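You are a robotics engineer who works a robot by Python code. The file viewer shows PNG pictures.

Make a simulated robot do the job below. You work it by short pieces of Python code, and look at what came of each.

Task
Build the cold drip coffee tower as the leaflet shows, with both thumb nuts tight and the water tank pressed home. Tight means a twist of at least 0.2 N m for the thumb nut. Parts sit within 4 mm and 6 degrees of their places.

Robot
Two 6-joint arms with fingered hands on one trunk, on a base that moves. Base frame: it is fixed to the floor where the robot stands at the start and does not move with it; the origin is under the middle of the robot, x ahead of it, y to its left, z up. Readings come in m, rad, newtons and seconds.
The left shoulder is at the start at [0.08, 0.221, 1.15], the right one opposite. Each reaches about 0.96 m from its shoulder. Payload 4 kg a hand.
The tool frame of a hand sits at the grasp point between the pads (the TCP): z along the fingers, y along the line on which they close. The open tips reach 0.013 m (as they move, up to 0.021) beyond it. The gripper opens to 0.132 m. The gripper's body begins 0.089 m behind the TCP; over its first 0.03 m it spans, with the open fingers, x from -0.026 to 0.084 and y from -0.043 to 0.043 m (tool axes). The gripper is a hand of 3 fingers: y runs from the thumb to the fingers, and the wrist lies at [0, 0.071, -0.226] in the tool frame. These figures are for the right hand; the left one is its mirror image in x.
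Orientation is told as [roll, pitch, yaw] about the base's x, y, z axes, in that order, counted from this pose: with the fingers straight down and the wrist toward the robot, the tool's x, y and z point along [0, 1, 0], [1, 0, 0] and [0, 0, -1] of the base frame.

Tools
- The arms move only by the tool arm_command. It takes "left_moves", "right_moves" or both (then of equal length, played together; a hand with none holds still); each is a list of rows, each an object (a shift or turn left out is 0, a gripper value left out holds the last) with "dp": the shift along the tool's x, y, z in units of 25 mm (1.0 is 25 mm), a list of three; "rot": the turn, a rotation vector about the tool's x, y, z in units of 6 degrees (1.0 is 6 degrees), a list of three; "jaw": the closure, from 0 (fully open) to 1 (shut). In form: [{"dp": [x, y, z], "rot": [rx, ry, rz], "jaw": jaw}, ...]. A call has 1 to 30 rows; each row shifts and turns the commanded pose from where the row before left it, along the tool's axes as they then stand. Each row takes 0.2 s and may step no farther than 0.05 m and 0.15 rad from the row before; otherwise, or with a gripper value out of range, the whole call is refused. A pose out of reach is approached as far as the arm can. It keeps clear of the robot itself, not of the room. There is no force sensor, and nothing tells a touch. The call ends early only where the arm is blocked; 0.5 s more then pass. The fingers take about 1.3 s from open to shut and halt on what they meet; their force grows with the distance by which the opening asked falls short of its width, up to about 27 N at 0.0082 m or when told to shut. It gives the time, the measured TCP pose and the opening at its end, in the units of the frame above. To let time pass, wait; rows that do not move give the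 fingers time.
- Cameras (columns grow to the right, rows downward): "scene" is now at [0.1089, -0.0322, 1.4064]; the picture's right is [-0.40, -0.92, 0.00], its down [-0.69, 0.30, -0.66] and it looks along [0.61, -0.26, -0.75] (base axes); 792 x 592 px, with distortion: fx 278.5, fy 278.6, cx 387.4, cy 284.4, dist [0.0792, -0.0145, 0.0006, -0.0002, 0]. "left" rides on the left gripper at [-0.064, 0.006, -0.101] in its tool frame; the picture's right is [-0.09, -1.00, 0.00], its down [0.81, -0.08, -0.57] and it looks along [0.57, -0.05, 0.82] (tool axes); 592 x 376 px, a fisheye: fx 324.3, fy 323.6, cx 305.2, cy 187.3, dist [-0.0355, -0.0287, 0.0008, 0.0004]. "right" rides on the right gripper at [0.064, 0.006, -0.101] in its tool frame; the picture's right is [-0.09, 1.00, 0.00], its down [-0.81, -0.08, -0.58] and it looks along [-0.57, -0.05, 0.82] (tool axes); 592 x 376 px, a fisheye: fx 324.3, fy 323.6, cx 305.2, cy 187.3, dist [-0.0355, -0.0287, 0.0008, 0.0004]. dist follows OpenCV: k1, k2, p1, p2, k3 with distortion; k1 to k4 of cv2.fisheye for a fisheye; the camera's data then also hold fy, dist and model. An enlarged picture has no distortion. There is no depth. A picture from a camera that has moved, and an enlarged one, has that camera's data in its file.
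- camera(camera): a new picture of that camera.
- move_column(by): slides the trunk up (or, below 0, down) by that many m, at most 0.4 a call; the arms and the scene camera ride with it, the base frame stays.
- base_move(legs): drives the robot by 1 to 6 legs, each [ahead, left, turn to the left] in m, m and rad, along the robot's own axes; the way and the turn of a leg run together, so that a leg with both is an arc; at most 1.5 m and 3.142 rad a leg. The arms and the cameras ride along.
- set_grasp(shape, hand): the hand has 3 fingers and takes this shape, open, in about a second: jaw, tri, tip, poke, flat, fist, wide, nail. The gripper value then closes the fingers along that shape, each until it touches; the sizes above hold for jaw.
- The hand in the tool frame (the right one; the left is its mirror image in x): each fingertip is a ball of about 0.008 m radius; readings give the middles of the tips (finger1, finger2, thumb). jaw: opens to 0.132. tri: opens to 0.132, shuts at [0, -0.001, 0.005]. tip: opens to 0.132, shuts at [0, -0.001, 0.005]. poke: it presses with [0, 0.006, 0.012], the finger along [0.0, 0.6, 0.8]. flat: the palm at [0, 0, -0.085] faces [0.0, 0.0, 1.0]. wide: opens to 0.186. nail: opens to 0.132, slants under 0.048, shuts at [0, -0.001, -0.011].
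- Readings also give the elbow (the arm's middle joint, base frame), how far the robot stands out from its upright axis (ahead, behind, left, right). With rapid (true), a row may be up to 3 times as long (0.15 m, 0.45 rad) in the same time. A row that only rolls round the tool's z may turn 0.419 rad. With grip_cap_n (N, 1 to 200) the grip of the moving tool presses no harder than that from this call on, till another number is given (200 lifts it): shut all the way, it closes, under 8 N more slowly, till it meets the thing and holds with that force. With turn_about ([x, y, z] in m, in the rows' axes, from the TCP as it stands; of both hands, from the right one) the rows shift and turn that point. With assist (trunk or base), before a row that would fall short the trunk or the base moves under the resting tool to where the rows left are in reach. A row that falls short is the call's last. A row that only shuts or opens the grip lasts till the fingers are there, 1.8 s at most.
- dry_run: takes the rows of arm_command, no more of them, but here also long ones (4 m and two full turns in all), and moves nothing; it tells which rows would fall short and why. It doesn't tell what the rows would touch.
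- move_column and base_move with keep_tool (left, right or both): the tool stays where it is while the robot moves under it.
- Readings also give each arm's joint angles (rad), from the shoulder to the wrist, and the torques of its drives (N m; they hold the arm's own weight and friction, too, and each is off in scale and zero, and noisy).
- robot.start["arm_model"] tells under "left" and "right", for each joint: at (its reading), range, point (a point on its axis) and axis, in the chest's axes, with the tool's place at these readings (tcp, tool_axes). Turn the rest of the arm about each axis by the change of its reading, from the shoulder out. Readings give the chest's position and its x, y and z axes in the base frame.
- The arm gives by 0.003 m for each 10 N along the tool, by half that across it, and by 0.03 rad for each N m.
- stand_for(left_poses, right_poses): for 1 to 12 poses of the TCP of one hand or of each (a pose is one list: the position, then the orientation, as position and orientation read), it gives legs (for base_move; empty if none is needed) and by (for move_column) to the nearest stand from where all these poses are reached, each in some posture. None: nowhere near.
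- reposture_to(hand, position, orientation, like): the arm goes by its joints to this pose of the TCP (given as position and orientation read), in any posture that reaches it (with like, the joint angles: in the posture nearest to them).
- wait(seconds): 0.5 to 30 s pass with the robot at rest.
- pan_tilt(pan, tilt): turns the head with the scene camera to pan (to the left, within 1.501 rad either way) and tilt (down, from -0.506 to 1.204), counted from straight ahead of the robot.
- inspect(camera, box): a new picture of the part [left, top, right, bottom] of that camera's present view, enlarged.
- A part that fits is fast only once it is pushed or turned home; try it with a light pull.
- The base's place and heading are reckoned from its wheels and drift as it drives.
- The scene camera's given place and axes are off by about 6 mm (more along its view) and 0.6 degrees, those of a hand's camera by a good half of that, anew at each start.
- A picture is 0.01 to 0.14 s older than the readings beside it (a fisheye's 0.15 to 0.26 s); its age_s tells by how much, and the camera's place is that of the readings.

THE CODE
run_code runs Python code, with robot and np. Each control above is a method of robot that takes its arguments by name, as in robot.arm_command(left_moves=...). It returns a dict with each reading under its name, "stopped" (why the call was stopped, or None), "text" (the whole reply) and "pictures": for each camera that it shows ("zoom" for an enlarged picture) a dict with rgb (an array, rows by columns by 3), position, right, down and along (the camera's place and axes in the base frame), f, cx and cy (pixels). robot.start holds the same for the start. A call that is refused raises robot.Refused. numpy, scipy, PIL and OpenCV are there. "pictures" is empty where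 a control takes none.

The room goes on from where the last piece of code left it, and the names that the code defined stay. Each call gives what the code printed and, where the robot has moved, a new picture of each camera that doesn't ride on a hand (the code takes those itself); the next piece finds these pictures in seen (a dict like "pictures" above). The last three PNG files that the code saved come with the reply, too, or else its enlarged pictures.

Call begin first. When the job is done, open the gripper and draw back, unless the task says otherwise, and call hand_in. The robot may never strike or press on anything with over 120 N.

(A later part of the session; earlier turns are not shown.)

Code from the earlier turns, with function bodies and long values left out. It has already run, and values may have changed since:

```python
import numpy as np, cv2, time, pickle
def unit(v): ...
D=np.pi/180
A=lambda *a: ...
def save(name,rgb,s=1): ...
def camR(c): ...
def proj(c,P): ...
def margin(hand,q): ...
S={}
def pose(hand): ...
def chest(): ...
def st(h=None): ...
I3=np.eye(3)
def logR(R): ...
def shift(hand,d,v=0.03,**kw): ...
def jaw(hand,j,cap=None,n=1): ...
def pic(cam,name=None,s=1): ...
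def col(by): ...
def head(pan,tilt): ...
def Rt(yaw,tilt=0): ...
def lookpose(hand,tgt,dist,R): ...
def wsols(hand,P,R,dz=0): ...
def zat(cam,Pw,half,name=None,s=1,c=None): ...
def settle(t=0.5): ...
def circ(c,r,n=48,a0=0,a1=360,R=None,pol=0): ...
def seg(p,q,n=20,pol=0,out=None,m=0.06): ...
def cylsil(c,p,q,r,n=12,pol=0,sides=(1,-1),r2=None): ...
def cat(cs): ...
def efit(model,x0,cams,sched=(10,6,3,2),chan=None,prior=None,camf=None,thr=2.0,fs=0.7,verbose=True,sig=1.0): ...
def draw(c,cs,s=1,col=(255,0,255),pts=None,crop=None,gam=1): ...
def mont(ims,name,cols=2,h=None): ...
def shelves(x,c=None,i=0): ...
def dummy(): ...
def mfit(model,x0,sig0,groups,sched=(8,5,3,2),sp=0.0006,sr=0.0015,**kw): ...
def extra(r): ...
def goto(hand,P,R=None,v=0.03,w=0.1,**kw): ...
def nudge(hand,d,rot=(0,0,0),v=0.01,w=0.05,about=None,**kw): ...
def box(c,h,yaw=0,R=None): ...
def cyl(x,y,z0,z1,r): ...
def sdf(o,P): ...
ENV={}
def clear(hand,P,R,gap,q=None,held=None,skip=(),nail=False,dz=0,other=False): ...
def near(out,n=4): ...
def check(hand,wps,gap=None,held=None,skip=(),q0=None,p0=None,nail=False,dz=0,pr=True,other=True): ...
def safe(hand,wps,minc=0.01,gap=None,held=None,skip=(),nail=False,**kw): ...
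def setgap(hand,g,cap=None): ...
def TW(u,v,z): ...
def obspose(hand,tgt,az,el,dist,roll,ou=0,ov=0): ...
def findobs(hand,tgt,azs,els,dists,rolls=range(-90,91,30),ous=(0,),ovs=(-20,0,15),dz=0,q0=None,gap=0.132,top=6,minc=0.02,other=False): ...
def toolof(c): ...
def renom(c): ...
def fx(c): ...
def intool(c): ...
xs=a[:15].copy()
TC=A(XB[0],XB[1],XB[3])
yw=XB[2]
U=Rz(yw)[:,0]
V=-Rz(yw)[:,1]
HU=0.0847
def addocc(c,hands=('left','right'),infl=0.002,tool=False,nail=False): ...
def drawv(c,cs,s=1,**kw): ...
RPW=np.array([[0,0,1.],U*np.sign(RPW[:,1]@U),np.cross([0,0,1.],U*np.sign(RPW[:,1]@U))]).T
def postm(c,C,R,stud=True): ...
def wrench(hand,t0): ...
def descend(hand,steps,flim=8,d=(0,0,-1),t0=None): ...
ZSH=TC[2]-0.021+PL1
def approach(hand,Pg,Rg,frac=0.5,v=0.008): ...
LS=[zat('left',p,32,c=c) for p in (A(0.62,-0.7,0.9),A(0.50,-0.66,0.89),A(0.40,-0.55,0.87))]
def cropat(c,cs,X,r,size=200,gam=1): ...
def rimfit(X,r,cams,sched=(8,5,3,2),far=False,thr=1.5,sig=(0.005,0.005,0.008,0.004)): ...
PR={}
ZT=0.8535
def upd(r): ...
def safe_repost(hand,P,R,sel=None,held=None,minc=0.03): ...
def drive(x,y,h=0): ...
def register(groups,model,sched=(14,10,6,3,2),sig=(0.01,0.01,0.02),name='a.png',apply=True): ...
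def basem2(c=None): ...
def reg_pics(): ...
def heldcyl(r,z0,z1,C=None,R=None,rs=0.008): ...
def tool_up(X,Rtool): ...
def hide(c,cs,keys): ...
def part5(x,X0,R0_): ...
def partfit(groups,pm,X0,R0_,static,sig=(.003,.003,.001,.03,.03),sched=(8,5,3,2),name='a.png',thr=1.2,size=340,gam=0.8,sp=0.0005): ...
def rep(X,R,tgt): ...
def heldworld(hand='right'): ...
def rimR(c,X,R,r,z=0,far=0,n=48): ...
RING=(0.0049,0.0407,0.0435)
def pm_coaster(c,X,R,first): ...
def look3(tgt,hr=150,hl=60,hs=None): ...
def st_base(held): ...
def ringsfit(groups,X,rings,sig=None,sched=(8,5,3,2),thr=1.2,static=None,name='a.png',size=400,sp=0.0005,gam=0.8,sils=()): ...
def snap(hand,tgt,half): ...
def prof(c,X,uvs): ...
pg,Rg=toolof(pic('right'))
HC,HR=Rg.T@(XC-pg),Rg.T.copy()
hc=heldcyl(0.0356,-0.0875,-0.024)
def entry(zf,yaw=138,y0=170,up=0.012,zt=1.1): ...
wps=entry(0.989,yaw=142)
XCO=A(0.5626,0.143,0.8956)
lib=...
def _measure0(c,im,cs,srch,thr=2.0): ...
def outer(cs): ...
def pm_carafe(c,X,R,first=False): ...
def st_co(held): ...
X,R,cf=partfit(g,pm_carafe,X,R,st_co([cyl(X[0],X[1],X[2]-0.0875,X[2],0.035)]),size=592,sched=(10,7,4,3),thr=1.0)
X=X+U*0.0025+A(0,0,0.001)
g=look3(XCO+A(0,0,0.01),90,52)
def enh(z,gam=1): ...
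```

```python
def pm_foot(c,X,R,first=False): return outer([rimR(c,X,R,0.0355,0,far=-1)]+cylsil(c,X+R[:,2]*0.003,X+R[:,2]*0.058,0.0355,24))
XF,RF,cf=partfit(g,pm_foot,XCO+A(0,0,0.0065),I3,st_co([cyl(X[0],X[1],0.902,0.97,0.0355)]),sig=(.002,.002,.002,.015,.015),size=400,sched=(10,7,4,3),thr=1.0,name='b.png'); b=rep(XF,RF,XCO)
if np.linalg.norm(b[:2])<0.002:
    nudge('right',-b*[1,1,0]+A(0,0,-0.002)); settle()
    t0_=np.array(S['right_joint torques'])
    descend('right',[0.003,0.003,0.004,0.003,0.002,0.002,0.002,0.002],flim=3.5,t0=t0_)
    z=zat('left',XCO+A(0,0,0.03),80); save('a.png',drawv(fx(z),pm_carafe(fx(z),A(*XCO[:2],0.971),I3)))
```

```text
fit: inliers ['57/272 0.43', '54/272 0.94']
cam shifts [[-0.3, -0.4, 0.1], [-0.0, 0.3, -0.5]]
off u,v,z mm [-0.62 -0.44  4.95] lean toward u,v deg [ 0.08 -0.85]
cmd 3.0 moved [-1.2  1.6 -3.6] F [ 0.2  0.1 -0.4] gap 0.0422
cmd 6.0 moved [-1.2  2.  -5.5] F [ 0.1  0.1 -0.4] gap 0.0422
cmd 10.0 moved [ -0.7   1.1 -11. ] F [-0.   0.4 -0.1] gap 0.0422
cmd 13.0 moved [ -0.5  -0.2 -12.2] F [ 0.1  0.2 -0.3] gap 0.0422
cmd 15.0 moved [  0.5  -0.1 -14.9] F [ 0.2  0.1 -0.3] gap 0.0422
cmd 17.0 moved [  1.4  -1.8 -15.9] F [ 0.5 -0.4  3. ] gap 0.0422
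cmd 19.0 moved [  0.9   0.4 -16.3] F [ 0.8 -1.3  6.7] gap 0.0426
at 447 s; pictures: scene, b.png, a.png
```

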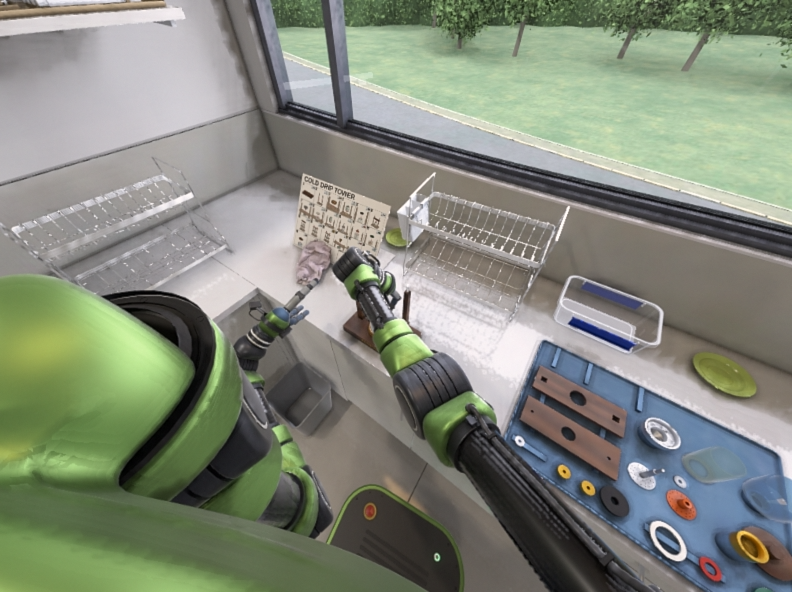

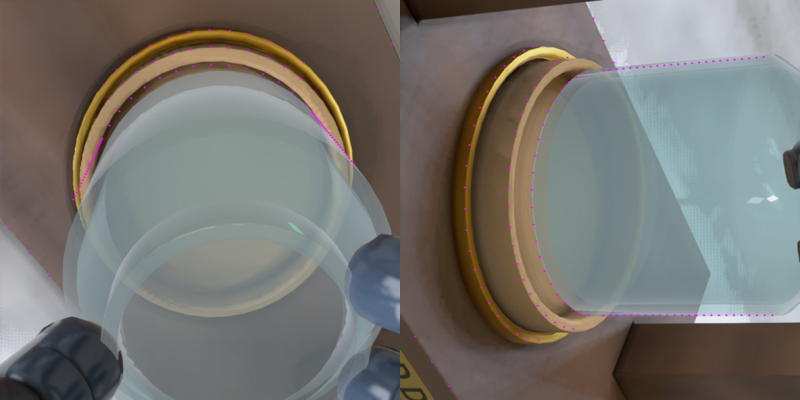

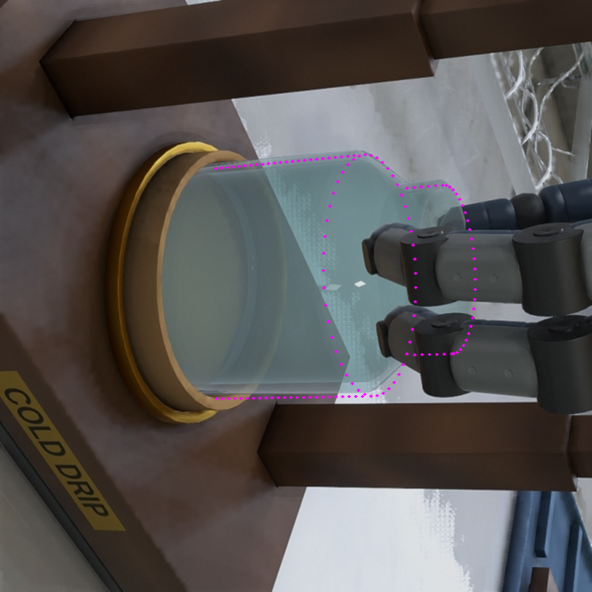

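```python
nudge('right',[0,0,0.003]); setgap('right',0.05); setgap('right',0.064); nudge('right',[0,0,0.03],v=0.008); settle()
g=look3(A(*XCO[:2],0.95),120,70)
X,R,cf=partfit(g,pm_carafe,A(*XCO[:2],0.9705),I3,st_co([cyl(*XCO[:2],0.88,0.97,0.0355)]),sig=(.002,.002,.002,.002,.002),size=450,sched=(10,7,4,3),thr=1.0,name='b.png'); b=rep(X,R,XCO); XCAR=X.copy(); print(XCAR)
ENV['carafe']=cyl(*XCAR[:2],0.88,0.947,0.0356); ENV['carafeN']=cyl(*XCAR[:2],0.88,0.971,0.0245)
def ladder(c,X,r,zs,hw=None,size=440,rot=True):
    "side view crop with height marks at the silhouettes"
    X=np.array(X,float); w=unit(np.cross(c['position']-X,[0,0,1])); cs=[]
    for z in zs:
        for s in(1,-1): cs.append(seg(A(X[0],X[1],z)+w*s*r,A(X[0],X[1],z)+w*s*(r+0.003),4))
    im=cropat(c,cs,A(X[0],X[1],np.mean(zs)),hw or r*1.4,size,0.7); return np.rot90(im) if rot else im
c=fx(LS[2]); zs=[0.8535,0.8585,0.8635,0.8685]
mont([ladder(c,PR[k][:3],PR[k][3],zs) for k in ('black','nut1','green')],'a.png',3)
```

```text
fit: inliers ['90/332 0.89', '82/332 0.87']
cam shifts [[-0.6, -0.7, -0.4], [-0.5, -0.7, -0.2]]
off u,v,z mm [ 0.99 -0.96 74.1 ] lean toward u,v deg [-0.   -0.01]
[0.5618 0.1441 0.9697]
at 451 s; pictures: scene, b.png, a.png
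```

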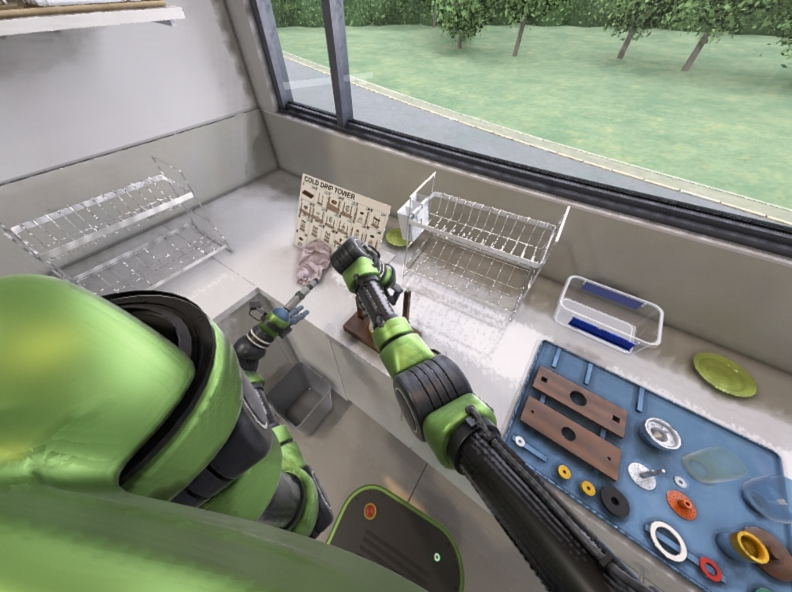

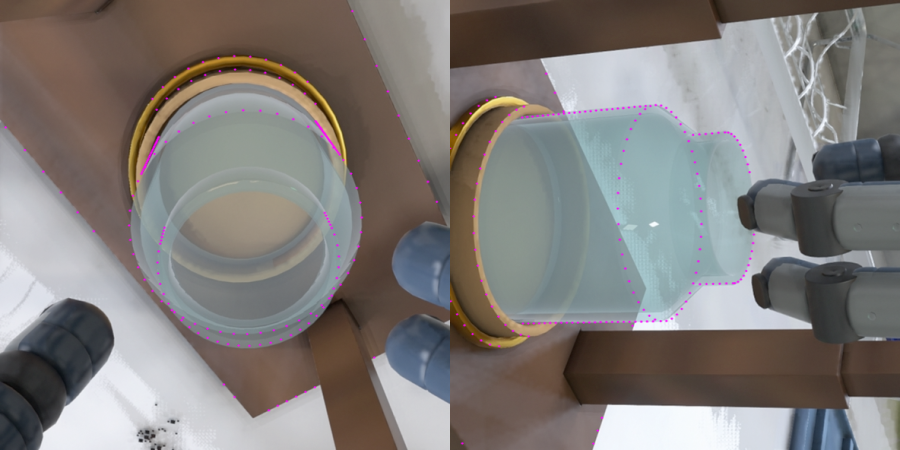

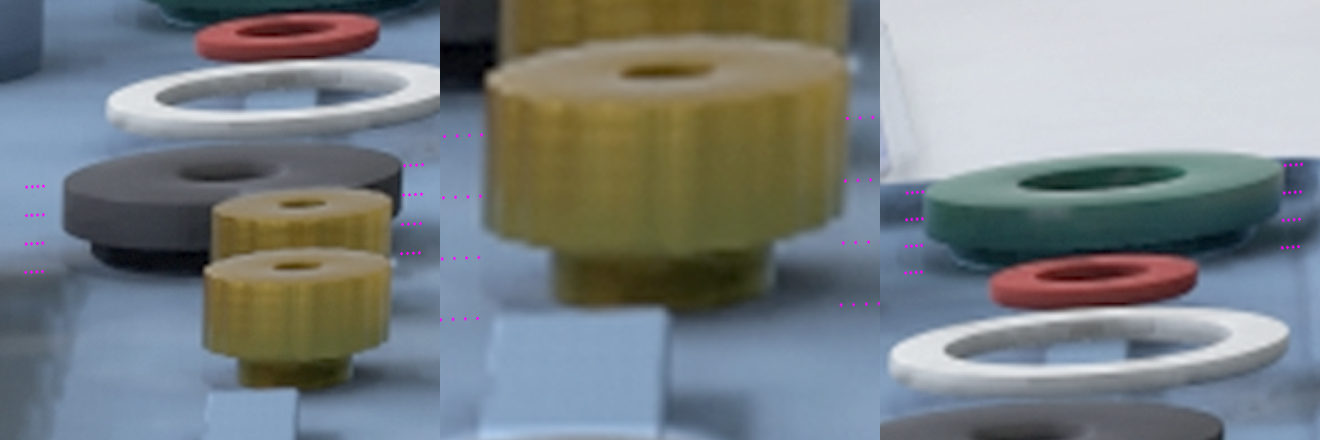

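```python
safe('right',[(TW(0,-0.08,1.01),Rt(156)),(TW(-0.07,-0.12,1.02),Rt(170)),(TW(-0.2,-0.08,1.04),Rt(170))],minc=0.008,v=0.02)
safe('right',[(A(0.56,-0.35,1.08),Rt(152)),(A(0.56,-0.6,1.10),Rt(130,10))]); setgap('right',0.132)
drive(0.0,0.0); col(0.08)
R=Rt(-150,25); Pp=lookpose('right',A(0.555,-0.43,0.87),0.36,R)
safe_repost('right',Pp,R,sel=lambda q:q[5]<0)
safe('right',[(lookpose('right',A(0.555,-0.43,0.87),0.3,R),R)])
Po,Ro=obspose('left',TW(0,0,0.92),115,35,0.36,-90,-10,15); safe('left',[(Po,Ro)],minc=0.03); head(-0.2,0.85); settle()
zr,zl=reg_pics()
register([[zr],[zl]],lambda x,c,i: shelves(xs) if i==0 else basem2()); st()
```

```text
path err 0.0000 margin 0.15 jump 0.11 minq1 0.31 q [-0.84  0.31  0.    2.02 -0.6  -1.86 -2.45] | carafeN 19.4(thd0), PR2 29.6(cam), PR3 38.2(cam), carafe 43.3(thd0)
path err 0.0000 margin 0.06 jump 0.05 minq1 0.26 q [ 0.37  0.52  0.    1.88 -0.45 -1.79 -2.95] | PR2 106.3(palm), PR3 109.6(palm), PR1 124.6(thd0), filter 154.7(f1d0)
base [0.0015 0.0018 0.0125] None []
joint path | rack 144.8(f1d0), filter 162.8(f2d0), funnel 212.0(f2d0), top 215.4(f2d0)
path err 0.0000 margin 0.54 jump 0.05 minq1 0.18 q [ 0.49  0.18  0.    1.9   0.39 -1.36  2.03] | filter 114.0(f2d0), top 156.3(f2d0), mid 159.4(thd0), funnel 163.2(f1d0)
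path err 0.0000 margin 0.56 jump 0.05 minq1 -0.18 q [ 0.73 -0.07  0.    1.66  1.95 -1.44  1.06] | PL2 59.1(thd0), PL3 64.1(thd0), cloth 117.6(f2d0), PL1 119.6(f1d0)
fit: inliers ['183/208 0.16', '58/80 0.17']
odometry error mm, mrad [-0.1  -1.2  -0.09] 
 [[-0.1 -0.   0.   0.   0.   0.1]
 [ 0.1  0.  -0.2  0.1  0.   0.1]]
left [0.54571, 0.33618, 1.0815] [-1.05, 1.054, 1.63739] gap 0.1321 q [0.731, -0.08, 0.0, 1.677, 1.951, -1.443, 1.066]
right [0.56463, -0.46684, 1.0466] [0.436, 0.001, -2.61561] gap 0.1322 q [0.497, 0.173, 0.0, 1.904, 0.398, -1.37, 2.03]
t 477.5 base [0.0018, 0.0001, 0.013] chest [0.00471, -0.0029, 1.481] stopped None
at 477 s; pictures: scene, a.png
```

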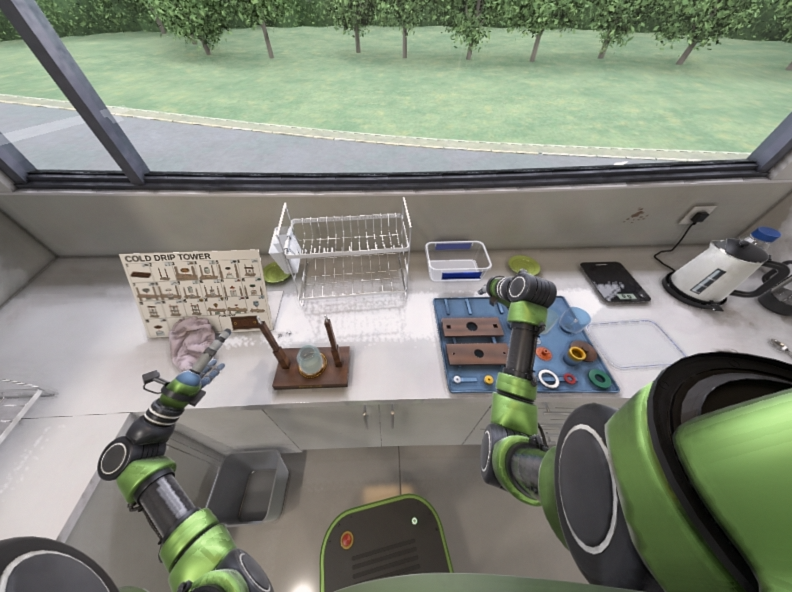

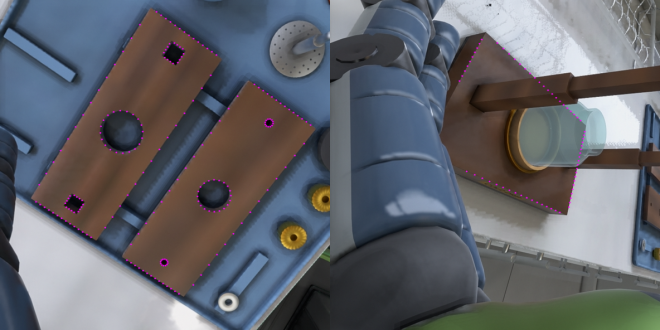

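```python
pc=A(0.3163,-0.7896,0)
ENV['rimN']=box(pc+U*0.26+V*0.003+A(0,0,0.856),(0.26,0.003,0.006),yw)
ENV['rimR']=box(pc+V*0.185+U*0.003+A(0,0,0.856),(0.003,0.185,0.006),yw)
ENV['rimL']=box(pc+V*0.185+U*0.513+A(0,0,0.856),(0.003,0.185,0.006),yw)
for k in('nut1','nut2'): ENV[k]=cyl(*PR[k][:2],ZT,0.8705,0.0128)
def yaws(Pg,gap,skip,rng=range(-180,-59,10),dz=0,nail=False,tilt=0,hand='right',branch=lambda q:q[5]<0):
    for yaw in rng:
        R=Rt(yaw,tilt); so=[q for q in wsols(hand,Pg,R,dz) if branch(q)]
        if so: print(yaw,'m%.2f q1 %.2f q6 %.1f'%(margin(hand,so[0]),so[0][1],so[0][6]),near(clear(hand,Pg,R,gap,so[0],skip=tuple(skip)+('tray','counter'),nail=nail,dz=dz),3))
Pg=A(*PR['black'][:2],0.8675); yaws(Pg,0.06,['black'])
print(); yaws(A(*XCAR[:2],0.979),0.062,['carafe'])
dummy()
```

```text
-180 m0.78 q1 -0.01 q6 2.2 top -9.2(thd), rimN -7.5(f2d0), nut2 31.5(f2d0)
-170 m0.72 q1 0.02 q6 2.0 top -8.8(thd), rimN -7.5(f2d0), gasket 35.0(f1d0)
-160 m0.61 q1 0.05 q6 1.9 rimN -7.5(f2d0), top -6.7(thd), gasket 28.3(f1d)
-150 m0.50 q1 0.08 q6 1.7 rimN -6.9(f2d0), top -2.5(thd), gasket 22.3(f1d)
-140 m0.39 q1 0.12 q6 1.6 rimN -3.8(f2d0), top 2.0(thd), gasket 17.4(f1d)
-130 m0.29 q1 0.15 q6 1.5 rimN 0.4(f2d0), top 8.0(thd), gasket 14.1(f1d)
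-120 m0.19 q1 0.18 q6 1.3 rimN 5.5(f2d0), nut2 8.2(thd), gasket 13.0(f1d)
-110 m0.10 q1 0.22 q6 1.2 nut2 0.9(thd), rimN 11.3(f2d0), gasket 14.1(f1d)
-100 m0.02 q1 0.25 q6 1.0 nut2 -5.5(thd), gasket 14.5(f2d), rimN 17.7(f2d0)

-180 m0.61 q1 0.48 q6 -2.4 PR2 -12.9(cam), PR3 20.7(cam), PL2 42.3(wrist)
-170 m0.43 q1 0.46 q6 -2.6 PR2 -4.5(cam), PR3 24.3(cam), PL2 42.3(wrist)
-160 m0.23 q1 0.44 q6 -2.8 PR2 7.6(cam), PR3 30.3(cam), PL2 39.8(palm)
-150 m0.02 q1 0.44 q6 -3.0 PR2 19.4(cam), PR3 26.8(wrist), PR1 31.7(f1m0)
-130 m0.12 q1 0.44 q6 2.9 PR3 10.9(wrist), PR2 16.0(f1p0), PR1 19.2(f1m0)
-120 m0.33 q1 0.45 q6 2.7 PR3 4.5(wrist), PR2 11.3(f1p0), PL2 16.7(thp0)
-110 m0.52 q1 0.47 q6 2.5 PR3 0.1(wrist), PR2 10.6(f1p0), PL2 12.0(thp0)
-100 m0.70 q1 0.49 q6 2.3 PR3 -1.8(wrist), PL2 11.1(thp0), PR2 12.0(f1p0)
-90 m0.62 q1 0.52 q6 2.1 PR3 -0.7(wrist), PR2 10.7(f2p0), PL2 12.1(thp0)
-80 m0.53 q1 0.56 q6 2.0 PR3 0.2(fore), PR2 11.0(f2p0), PR1 17.0(f2m0)
-70 m0.45 q1 0.60 q6 1.8 PR3 -3.1(fore), PR2 14.4(f2p0), PR1 18.6(f2m0)
-60 m0.36 q1 0.64 q6 1.7 PR3 -3.5(fore), PR2 21.4(fore), PR1 23.0(f2m0)
at 477 s; pictures: none, as the robot has not moved
```

```python
def hover(key,Pg,Rg,gap,h=0.04,via=None,half=120,r=None,far=1,minc=0.008,nail=False):
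    "hover over a round part and re-measure its rim (height and radius held)"
    setgap('right',gap)
    safe('right',(via or [])+[(Pg+A(0,0,0.12),Rg),(Pg+A(0,0,h),Rg)],minc=minc,nail=nail); settle()
    z=addocc(fx(zat('right',PR[key][:3],half)),('right',))
    x=rimfit(PR[key][:3],PR[key][3],[z],sched=(12,8,5,3,2),far=far,sig=(0.003,0.003,0.0003,0.0004)); print(key,x,((x-PR[key])*1000).round(1))
    Pn=Pg+np.r_[x[:2]-PR[key][:2],0]; tips=Pn+np.array(S['right_fingertips'])@Rg.T
    save('a.png',draw(z,[circ(x[:3],x[3])]+[circ(t,0.008,16) for t in tips],0.85)); PR[key]=x; return Pn
PR['black'][2]=0.8655
Rg=Rt(-122); Pg=hover('black',A(*PR['black'][:2],0.8678),Rg,0.06)
```

```text
path err 0.0187 margin 0.00 jump 0.06 minq1 0.16 q [ 0.88  0.18  0.    1.55  0.7  -1.89  1.43] | nut2 29.1(thd0), top 30.7(thd0), black 31.4(thd0), rimN 34.7(f2d0)
Traceback (most recent call last):
  File "code81", line 10, in <module>
    Rg=Rt(-122); Pg=hover('black',A(*PR['black'][:2],0.8678),Rg,0.06)
                    ~~~~~^^^^^^^^^^^^^^^^^^^^^^^^^^^^^^^^^^^^^^^^^^^^
  File "code81", line 4, in hover
    safe('right',(via or [])+[(Pg+A(0,0,0.12),Rg),(Pg+A(0,0,h),Rg)],minc=minc,nail=nail); settle()
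    ~~~~^^^^^^^^^^^^^^^^^^^^^^^^^^^^^^^^^^^^^^^^^^^^^^^^^^^^^^^^^^^^^^^^^^^^^^^^^^^^^^^^
RuntimeError: path not ok err 0.0187 margin 0.000 jump 0.06 q [ 0.8772  0.1765  0.      1.5482  0.6989 -1.8889  1.4287]
at 479 s; pictures: scene
```

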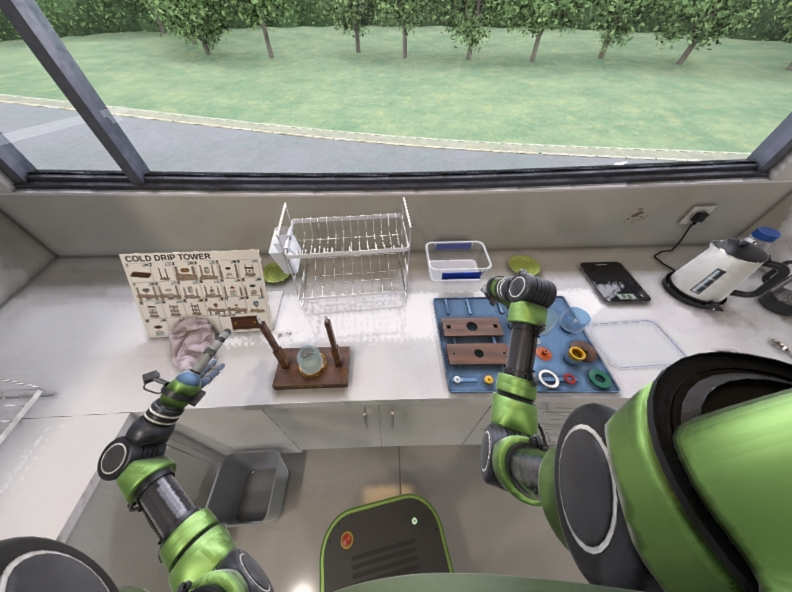

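```python
def trunk(z,keep=None):
    by=z-chest()[0][2]
    if abs(by)<0.004: return
    r=upd(robot.move_column(by=float(by),**({'keep_tool':keep} if keep else {})))
    if r['stopped'] or extra(r): print('column',r['stopped'],extra(r))
def hover(key,Pg,Rg,gap,h=0.04,via=None,half=120,far=1,minc=0.008,nail=False,top=0.09):
    setgap('right',gap)
    safe('right',(via or [])+[(Pg+A(0,0,top),Rg),(Pg+A(0,0,h),Rg)],minc=minc,nail=nail); settle()
    z=addocc(fx(zat('right',PR[key][:3],half)),('right',))
    x=rimfit(PR[key][:3],PR[key][3],[z],sched=(12,8,5,3,2),far=far,sig=(0.003,0.003,0.0003,0.0004)); print(key,x,((x-PR[key])*1000).round(1))
    Pn=Pg+np.r_[x[:2]-PR[key][:2],0]; tips=Pn+np.array(S['right_fingertips'])@Rg.T
    save('a.png',draw(z,[circ(x[:3],x[3])]+[circ(t,0.008,16) for t in tips],0.85)); PR[key]=x; return Pn
trunk(1.55,'left'); st()
Rg=Rt(-122); Pg=hover('black',A(*PR['black'][:2],0.8678),Rg,0.06,via=[(A(0.48,-0.49,1.0),Rt(-135,5))],top=0.08)
```

```text
left [0.54611, 0.33567, 1.0807] [-1.053, 1.054, 1.63539] gap 0.1321 q [0.73, -0.047, 0.0, 1.44, 1.97, -1.52, 0.876]
right [0.56563, -0.46584, 1.1139] [0.436, 0.001, -2.61561] gap 0.0594 q [0.496, 0.176, 0.0, 1.906, 0.396, -1.372, 2.032]
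t 481.1 base [0.0018, 0.0001, 0.013] chest [0.00561, -0.0011, 1.5495] stopped None
path err 0.0000 margin 0.18 jump 0.07 minq1 0.16 q [ 0.88  0.19  0.    1.33  0.67 -1.73  1.29] | nut2 29.1(thd0), top 30.7(thd0), black 31.4(thd0), rimN 34.7(f2d0)
black [ 0.4079 -0.5051  0.8656  0.0278] [-0.8  0.3  0.1  0.5]
at 485 s; pictures: scene, a.png
```

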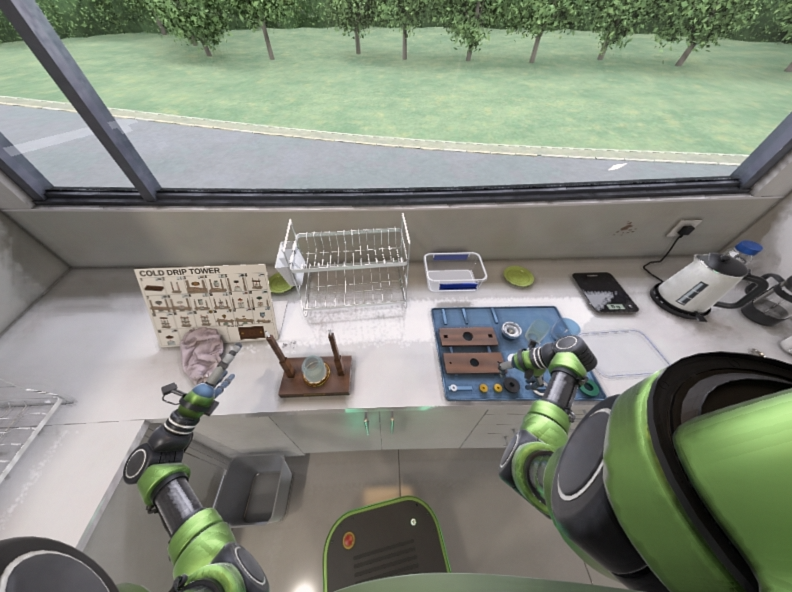

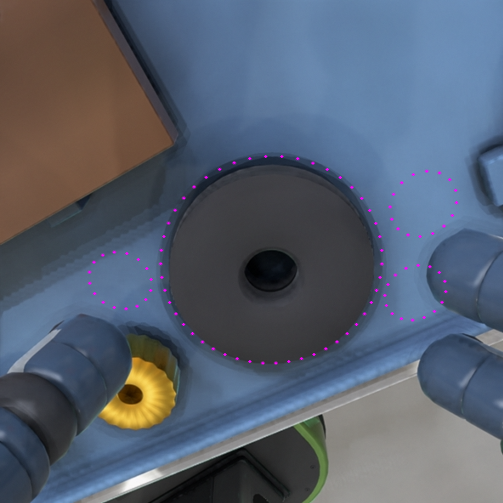

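```python
z=addocc(fx(zat('right',PR['black'][:3],90)),('right',))
x=rimfit(PR['black'][:3]+A(-0.0005,0,0),0.0263,[z],sched=(8,5,3,2),far=0,sig=(0.003,0.003,0.0003,0.001)); print(x); PR['black']=x
Pg=A(x[0],x[1],0.8678); t0_=np.array(S['right_joint torques'])
im0=draw(z,[circ(x[:3],x[3])])
setgap('right',0.059)
c=approach('right',Pg,Rg); print(wrench('right',t0_))
jaw('right',1,cap=5); jaw('right',1,cap=10); settle(); print(S['right_finger_gap'],S['right_fingertips'])
def lifted(key,h=0.05,half=130,sig=(.0015,.0015,.001,.04,.04),extra_rings=(),sched=(14,8,4,2),name='a.png',pre=()):
    global HC,HR
    pg,Rg=toolof(pic('right')); x=PR[key]
    nudge('right',[0,0,0.012],v=0.004); nudge('right',[0,0,h-0.012],v=0.01); settle(); print('gap',S['right_finger_gap'],S['right_fingertips'])
    X0=Rg.T@(x[:3]-pg); X0[:2]=0; RU=Rg.T.copy()
    z2=zat('right',pose('right')[0],half); ct=addocc(intool(z2),tool=True)
    def m(y,c,i):
        X,R=part5(y,X0,RU); return [rimR(c,X,R,x[3],n=60)]+[rimR(c,X,R,*k) for k in extra_rings]
    y=efit(m,np.zeros(5),[ct],sched,prior=sig); HC,HR=part5(y,X0,RU); print('in hand',HC,'lean deg',(-HR[:2,2]/D).round(1))
    mont(list(pre)+[drawv(ct,m(y,ct,0))],name,2,450); ENV.pop(key,None)
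lifted('black',pre=[im0])
```

```text
[ 0.4069 -0.5046  0.8656  0.0268]
left to go [ 2.2 -1.3  0.2] [-0.33 -0.2   0.25]
[ 0.2413 -0.1069  1.4313]
0.0451 [[0.0124, 0.0315, 0.0052], [-0.0124, 0.0306, 0.0047], [0.0001, -0.0305, 0.0043]]
gap 0.0451 [[0.0124, 0.0315, 0.0052], [-0.0124, 0.0306, 0.0047], [0.0001, -0.0305, 0.0043]]
fit: inliers ['15/60 0.26']
in hand [0.0018 0.0015 0.0027] lean deg [-0.2  0.7]
at 494 s; pictures: scene, a.png
```

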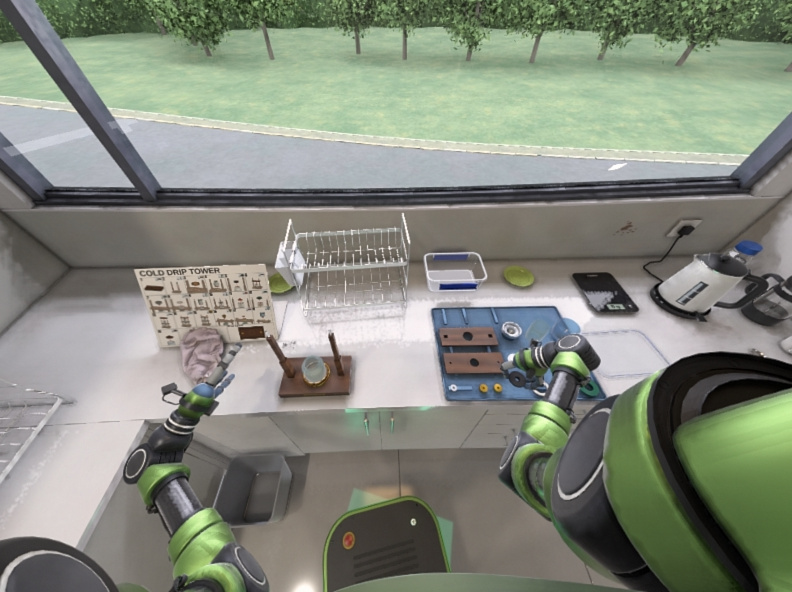

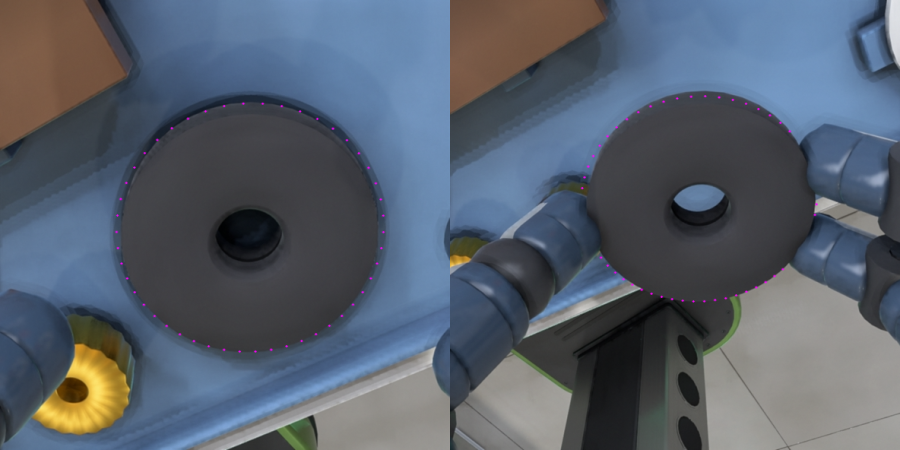

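```python
HC=A(0.0003,0.0012,0.0027)
def observe(tgt,az=120,el=20,dist=0.3,rolls=(-90,),ous=(-15,0),ovs=(15,0),minc=0.03,up=0.0):
    o=findobs('left',tgt,np.atleast_1d(az),np.atleast_1d(el),np.atleast_1d(dist),rolls=rolls,ous=ous,ovs=ovs,top=1,minc=minc,other=True)
    if not o: raise RuntimeError('no observer pose')
    safe('left',[(o[0][2],o[0][3])],minc=min(minc,0.02))
observe(A(*XCAR[:2],0.975),122,(15,22),0.3)
hc=heldcyl(0.026,-0.0125,0,rs=0.006)
ZL=0.970+0.007
for yaw in (-131,):
    wps=[(A(0.48,-0.45,1.0),Rt(-135)),(A(0.60,-0.2,1.16),Rt(-150)),tool_up(A(*XCAR[:2],1.19)-U*0.1,Rt(-135)),tool_up(A(*XCAR[:2],1.19),Rt(yaw+3)),tool_up(A(*XCAR[:2],1.09),Rt(yaw+1)),tool_up(A(*XCAR[:2],ZL+0.012),Rt(yaw))]
    s=check('right',wps,held=hc,skip=('carafe',))
```

```text
0.62 (np.int64(122), np.int64(22), np.float64(0.3), -90, 0, 15) [0.529 0.317 1.045] [ 0.68 -0.15  0.    1.42  2.07 -1.39  0.74] PL2 49.0(thd0), PL3 58.5(thd0)
path err 0.0000 margin 0.53 jump 0.05 minq1 -0.15 q [ 0.68 -0.15  0.    1.42  2.07 -1.39  0.74] | PL2 49.0(thd0), PL3 58.4(thd0), PL1 100.9(f1d0), base 109.6(f1d0)
path err 0.0000 margin 0.08 jump 0.07 minq1 0.15 q [-0.62  0.42  0.    1.24  0.18 -0.97  2.87] | PR2 18.7(f1p0), PR3 19.4(wrist), PL2 25.3(thp0), PR1 28.4(f1m0)
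at 495 s; pictures: scene
```

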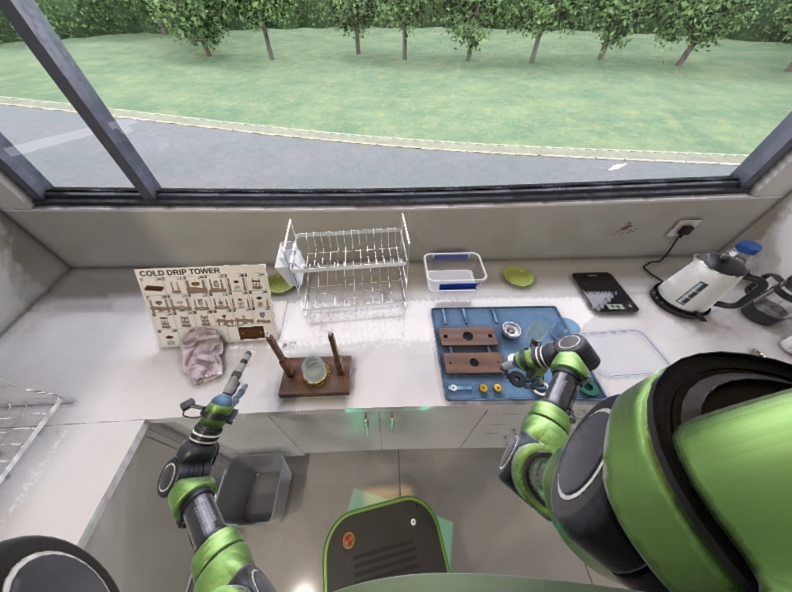

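```python
safe('right',wps[:4],held=hc,skip=('carafe',),v=0.025); safe('right',wps[4:],held=hc,skip=('carafe',),v=0.015); head(0.3,0.9); settle()
X,R=heldworld(); g=look3(X-A(0,0,0.008),130,50)
RB=0.026
def pm_black(c,X,R,first=False): return [rimR(c,X,R,RB,0,far=1),rimR(c,X,R,RB,-0.007,far=-1)]+cylsil(c,X-R[:,2]*0.006,X-R[:,2]*0.001,RB,3)
def st_car(c):
    cs=outer(cylsil(c,XCAR-A(0,0,0.012),XCAR-A(0,0,0.001),0.0243,8)+cylsil(c,XCAR-A(0,0,0.07),XCAR-A(0,0,0.028),0.0355,14))
    return hide(c,cs+basem2()+[rimR(c,XCO,I3,0.0398,far=-1)],['PL1','PR1','PL2','PR2',cyl(X[0],X[1],X[2]-0.007,X[2],RB)])
X,R,cf=partfit(g,pm_black,X,R,st_car,size=592,sched=(10,7,4,3),thr=1.0); b=rep(X,R,A(*XCAR[:2],ZL))
```

```text
path err 0.0000 margin 0.08 jump 0.07 minq1 0.15 q [-0.62  0.56  0.    1.62  0.18 -1.49  2.91] | PR3 23.9(held), top 42.9(held), nut2 45.5(held), PR2 46.8(held)
path err 0.0000 margin 0.10 jump 0.05 minq1 0.41 q [-0.62  0.41  0.    1.25  0.18 -0.98  2.87] | PR2 18.7(f1p0), PR3 19.4(wrist), PL2 25.3(thp0), PR1 28.3(f1m0)
fit: inliers ['66/274 0.43', '14/274 0.58']
cam shifts [[-0.5, -0.6, -0.4], [0.4, 0.3, -0.1]]
off u,v,z mm [-0.61  1.08 11.82] lean toward u,v deg [-0.67 -0.21]
at 511 s; pictures: scene, a.png
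```

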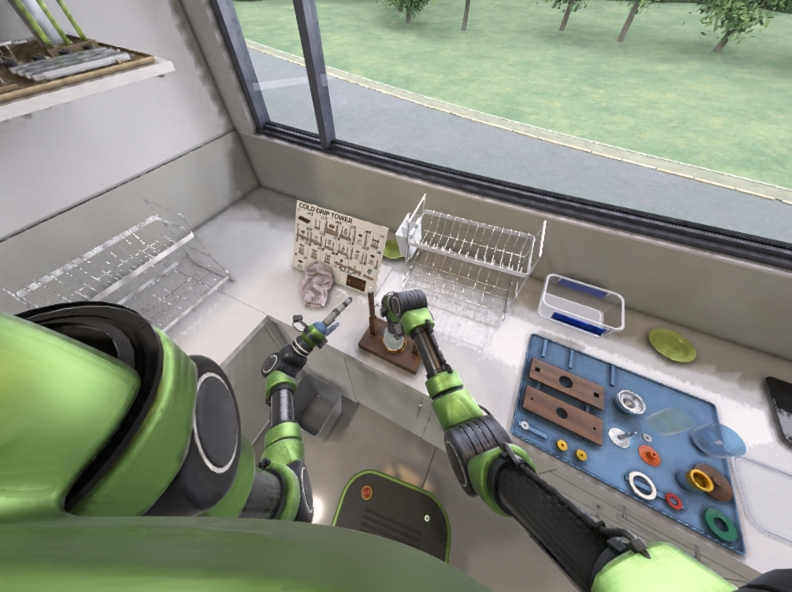

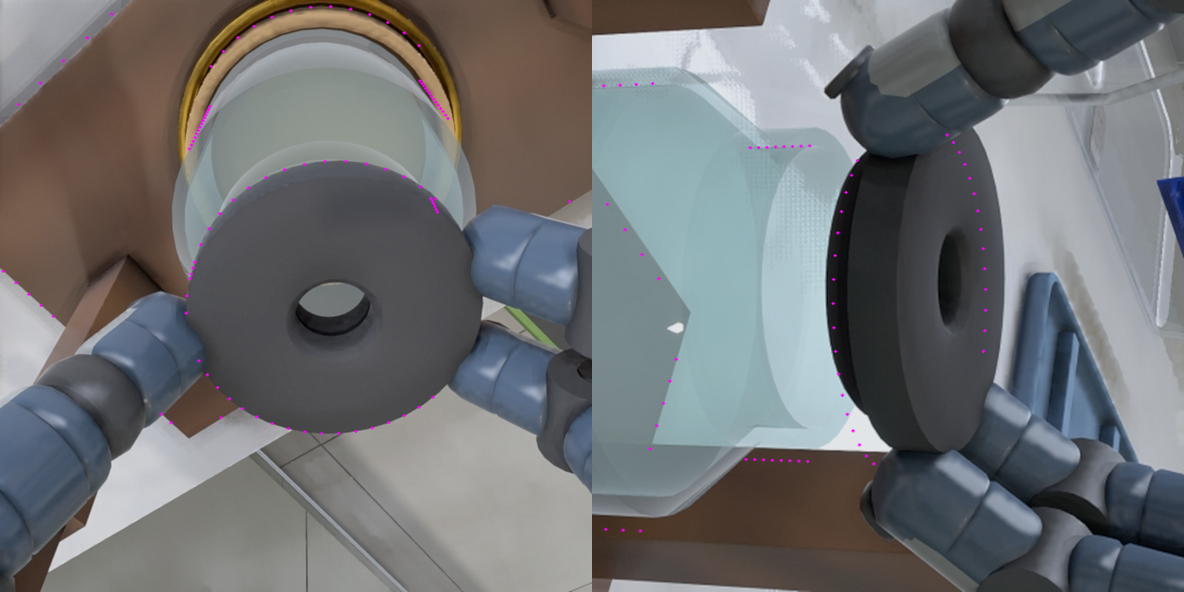

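```python
z=g[1][0]; r_=renom(z); print('raw-renom',(z['position']-r_['position'])*1000,logR(camR(z)@camR(r_).T)*1000,z['S']['left_orientation'],z['age_s'],z['f'],z['cx'],z['cy'],z['rgb'].shape)
settle(1); print(S['left_orientation'],S['left_position'])
c=pic('left'); zw=addocc(zat('left',TW(0,0,0.93),130,c=c)); zt=zat('left',X-A(0,0,0.008),50,c=c)
def towerm(c): return basem2()+[circ(XCO,0.0398,40)]+postm(c,TW(HU,0,ZSH),RPW)+postm(c,TW(-HU,0,ZSH),RPW)+cylsil(c,XCAR-A(0,0,0.012),XCAR,0.0243,8)+cylsil(c,XCAR-A(0,0,0.07),XCAR-A(0,0,0.028),0.0355,14)
mont([drawv(fx(k),towerm(fx(k))) for k in (zw,zt)],'a.png')
```

```text
raw-renom [-0.1537 -0.4504 -0.6613] [-0.2123 -0.3072 -2.4145] [-0.991, 1.121, 1.83039] 0.249 1815.2 273.1 -177.0 (592, 592, 3)
[-0.991, 1.121, 1.82839] [0.5305, 0.31738, 1.0461]
at 512 s; pictures: scene, a.png
```

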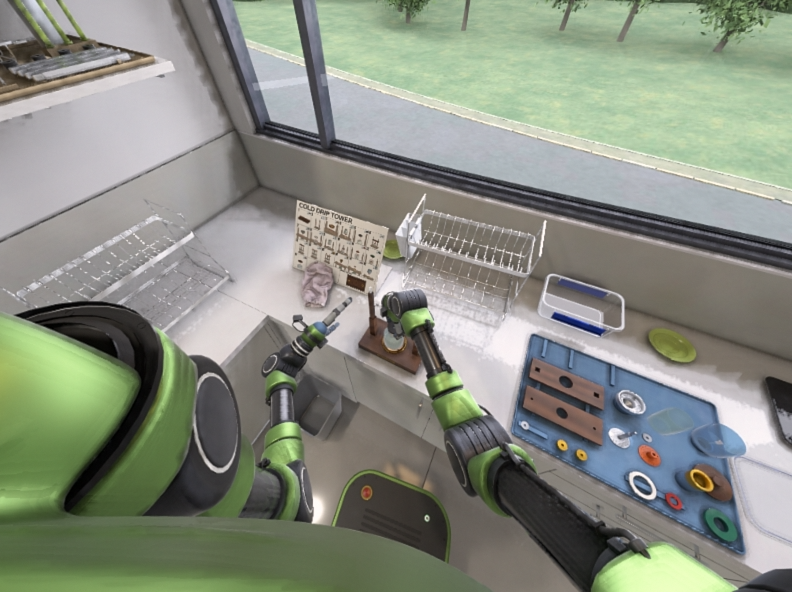

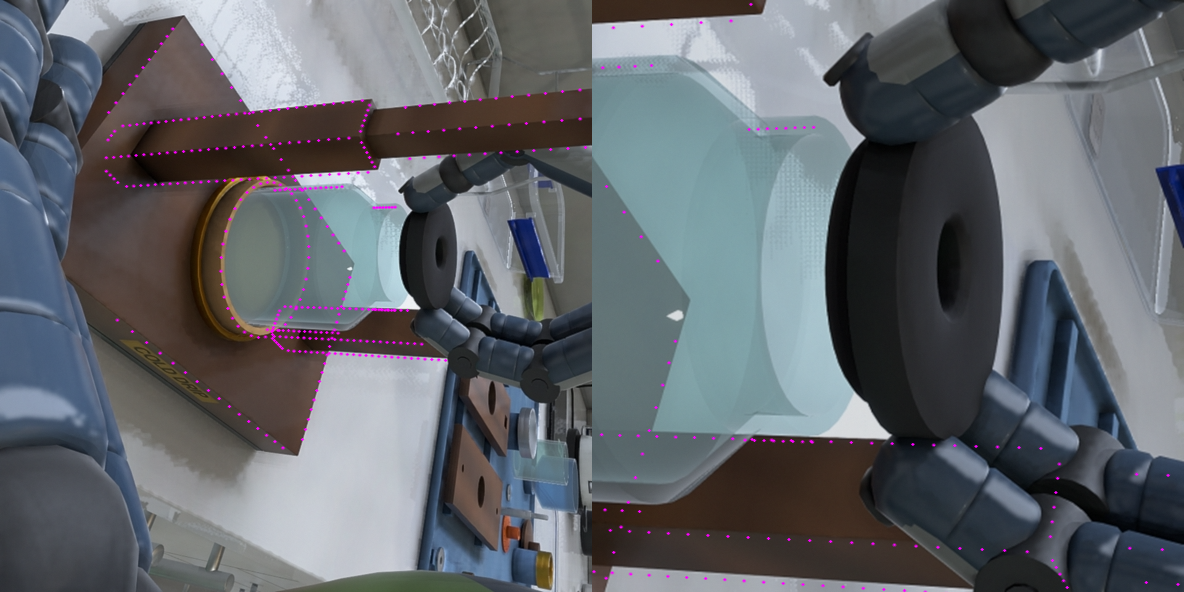

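```python
zr=addocc(zat('right',X-A(0,0,0.03),150)); zt=addocc(zt)
lidocc=cyl(X[0],X[1],X[2]-0.012,X[2]+0.002,0.027)
cams=[fx(k) for k in (zr,zw,zt)]
def carm(x,c):
    Xc=A(x[0],x[1],x[2]); return [rimR(c,Xc,I3,x[3],far=1)]+cylsil(c,Xc-A(0,0,0.012),Xc-A(0,0,0.001),x[3],8)+cylsil(c,Xc-A(0,0,0.072),Xc-A(0,0,0.028),x[4],16)
def lidm(x,c):
    Xl,Rl=part5(x,np.zeros(3),I3); return [rimR(c,Xl,Rl,x[5],0,far=1),rimR(c,Xl,Rl,x[5],-x[6],far=-1),rimR(c,Xl,Rl,x[7],-x[8],far=-1)]
x0=np.r_[XCAR[:2]+V[:2]*0.0015,0.9705,0.0245,0.0355,X+V*0.001+A(0,0,0.001),0,0,0.026,0.007,0.0205,0.0125]
stc=[hide(c,basem2()+[rimR(c,XCO,I3,0.0398,far=-1)],['PL1','PR1','carafe',lidocc]) for c in cams]
vc=[[k['vis'] for k in hide(c,carm(x0,c),[lidocc,'PL1','PL2'])] for c in cams]
def m(x,c,i):
    cs=outer(carm(x[:5],c))
    for k,v in zip(cs,vc[i]): k['vis']=v
    l=lidm(x[5:],c)
    if i==0: l[2]['vis']=False
    return cs+l+stc[i]
x,cf,dv=mfit(m,x0,[.003,.003,.001,.001,.001,.003,.003,.002,.03,.03,.001,.001,.002,.002],[[zr],[zw,zt]],(12,9,6,4,3),sp=0.0006,sr=0.001,thr=1.0)
print(x,(dv*1000).round(1)); mont([drawv(c,m(x,c,i)) for i,c in enumerate(cf)],'a.png',3,450)
b=rep(x[5:8],part5(x[5:],np.zeros(3),I3)[1],A(x[0],x[1],x[2]+x[11])); print((x[:2]-TC[:2])@U[:2],(x[:2]-TC[:2])@V[:2])
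```

```text
fit: inliers ['89/368 0.33', '125/368 0.26', '70/368 0.21']
[ 0.5638  0.1409  0.9706  0.0252  0.0363  0.5638  0.1431  0.9906 -0.0158 -0.0369  0.026   0.0079  0.0205  0.0123] [[ 0.4 -0.8  0.2 -0.6 -0.2 -0.1]
 [-0.6  0.  -0.3  0.1  0.8 -0.3]]
off u,v,z mm [ 2.15 -0.41 12.12] lean toward u,v deg [ 0.54 -2.23]
-0.0024601709240345613 0.0012029650482301088
at 512 s; pictures: a.png
```

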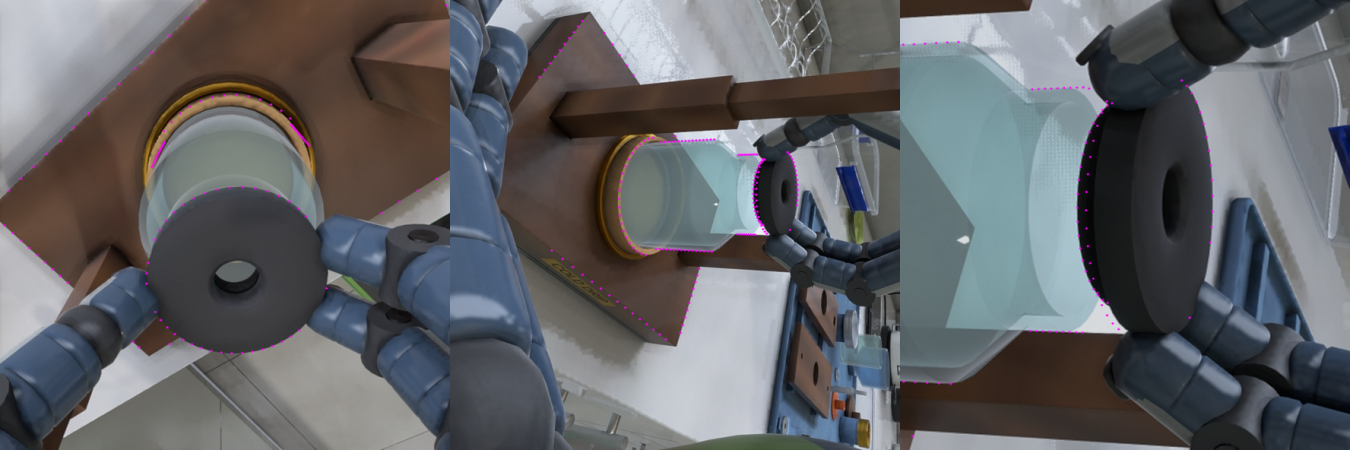

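```python
nudge('right',-U*0.0007-V*0.0002+A(0,0,-0.003),v=0.002); settle()
t0_=np.array(S['right_joint torques'])
descend('right',[0.002,0.002,0.002,0.002,0.0015,0.0015,0.0015,0.0015],flim=2.5,t0=t0_)
zt=zat('left',A(*XCAR[:2],0.972),50); zr=zat('right',A(*XCAR[:2],0.972),130)
mont([zr['rgb'],np.rot90(zt['rgb'])],'a.png',2,450)
```

```text
cmd 2.0 moved [ 0.2 -0.1 -2.3] F [-0.5 -0.1  0.4] gap 0.0452
cmd 4.0 moved [ 0.1 -0.2 -3.1] F [-0.5  0.   0. ] gap 0.0452
cmd 6.0 moved [ 0.4  0.4 -6.2] F [-1.2 -1.   1.4] gap 0.0452
cmd 8.0 moved [ 1.2  0.2 -7.1] F [-1.9 -0.4  3.4] gap 0.0452
at 517 s; pictures: scene, a.png
```

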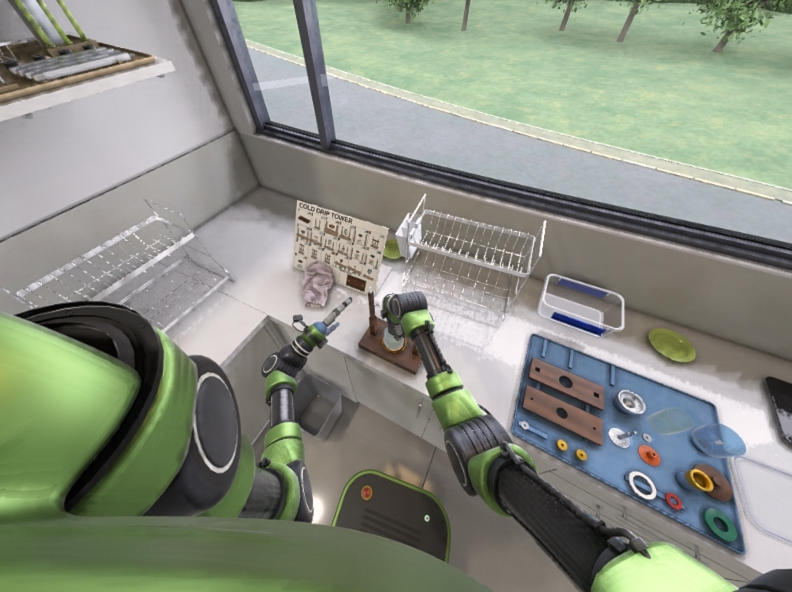

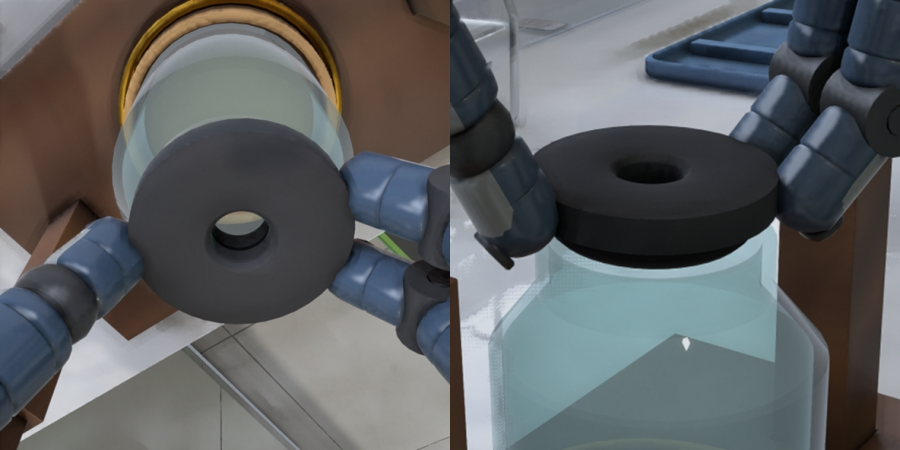

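```python
mont([np.rot90(enh(zt)['rgb'])[200:480]],'b.png',1,420)
hd=A(np.cos(112*D),np.sin(112*D),0)
nudge('right',[0,0,0.004]); nudge('right',-hd*0.0016); settle()
descend('right',[0.002,0.002,0.002,0.0015,0.0015,0.0015],flim=2.5,t0=t0_)
zt=zat('left',A(*XCAR[:2],0.972),50); zr=zat('right',A(*XCAR[:2],0.972),130)
mont([zr['rgb'],np.rot90(enh(zt)['rgb'])],'a.png',2,450)
```

```text
cmd 2.0 moved [ 0.6 -0.5 -1.1] F [-1.4 -0.5  2.1] gap 0.0452
cmd 4.0 moved [ 0.5 -0.4 -1.7] F [-1.6 -1.   3.6] gap 0.0452
at 521 s; pictures: scene, b.png, a.png
```

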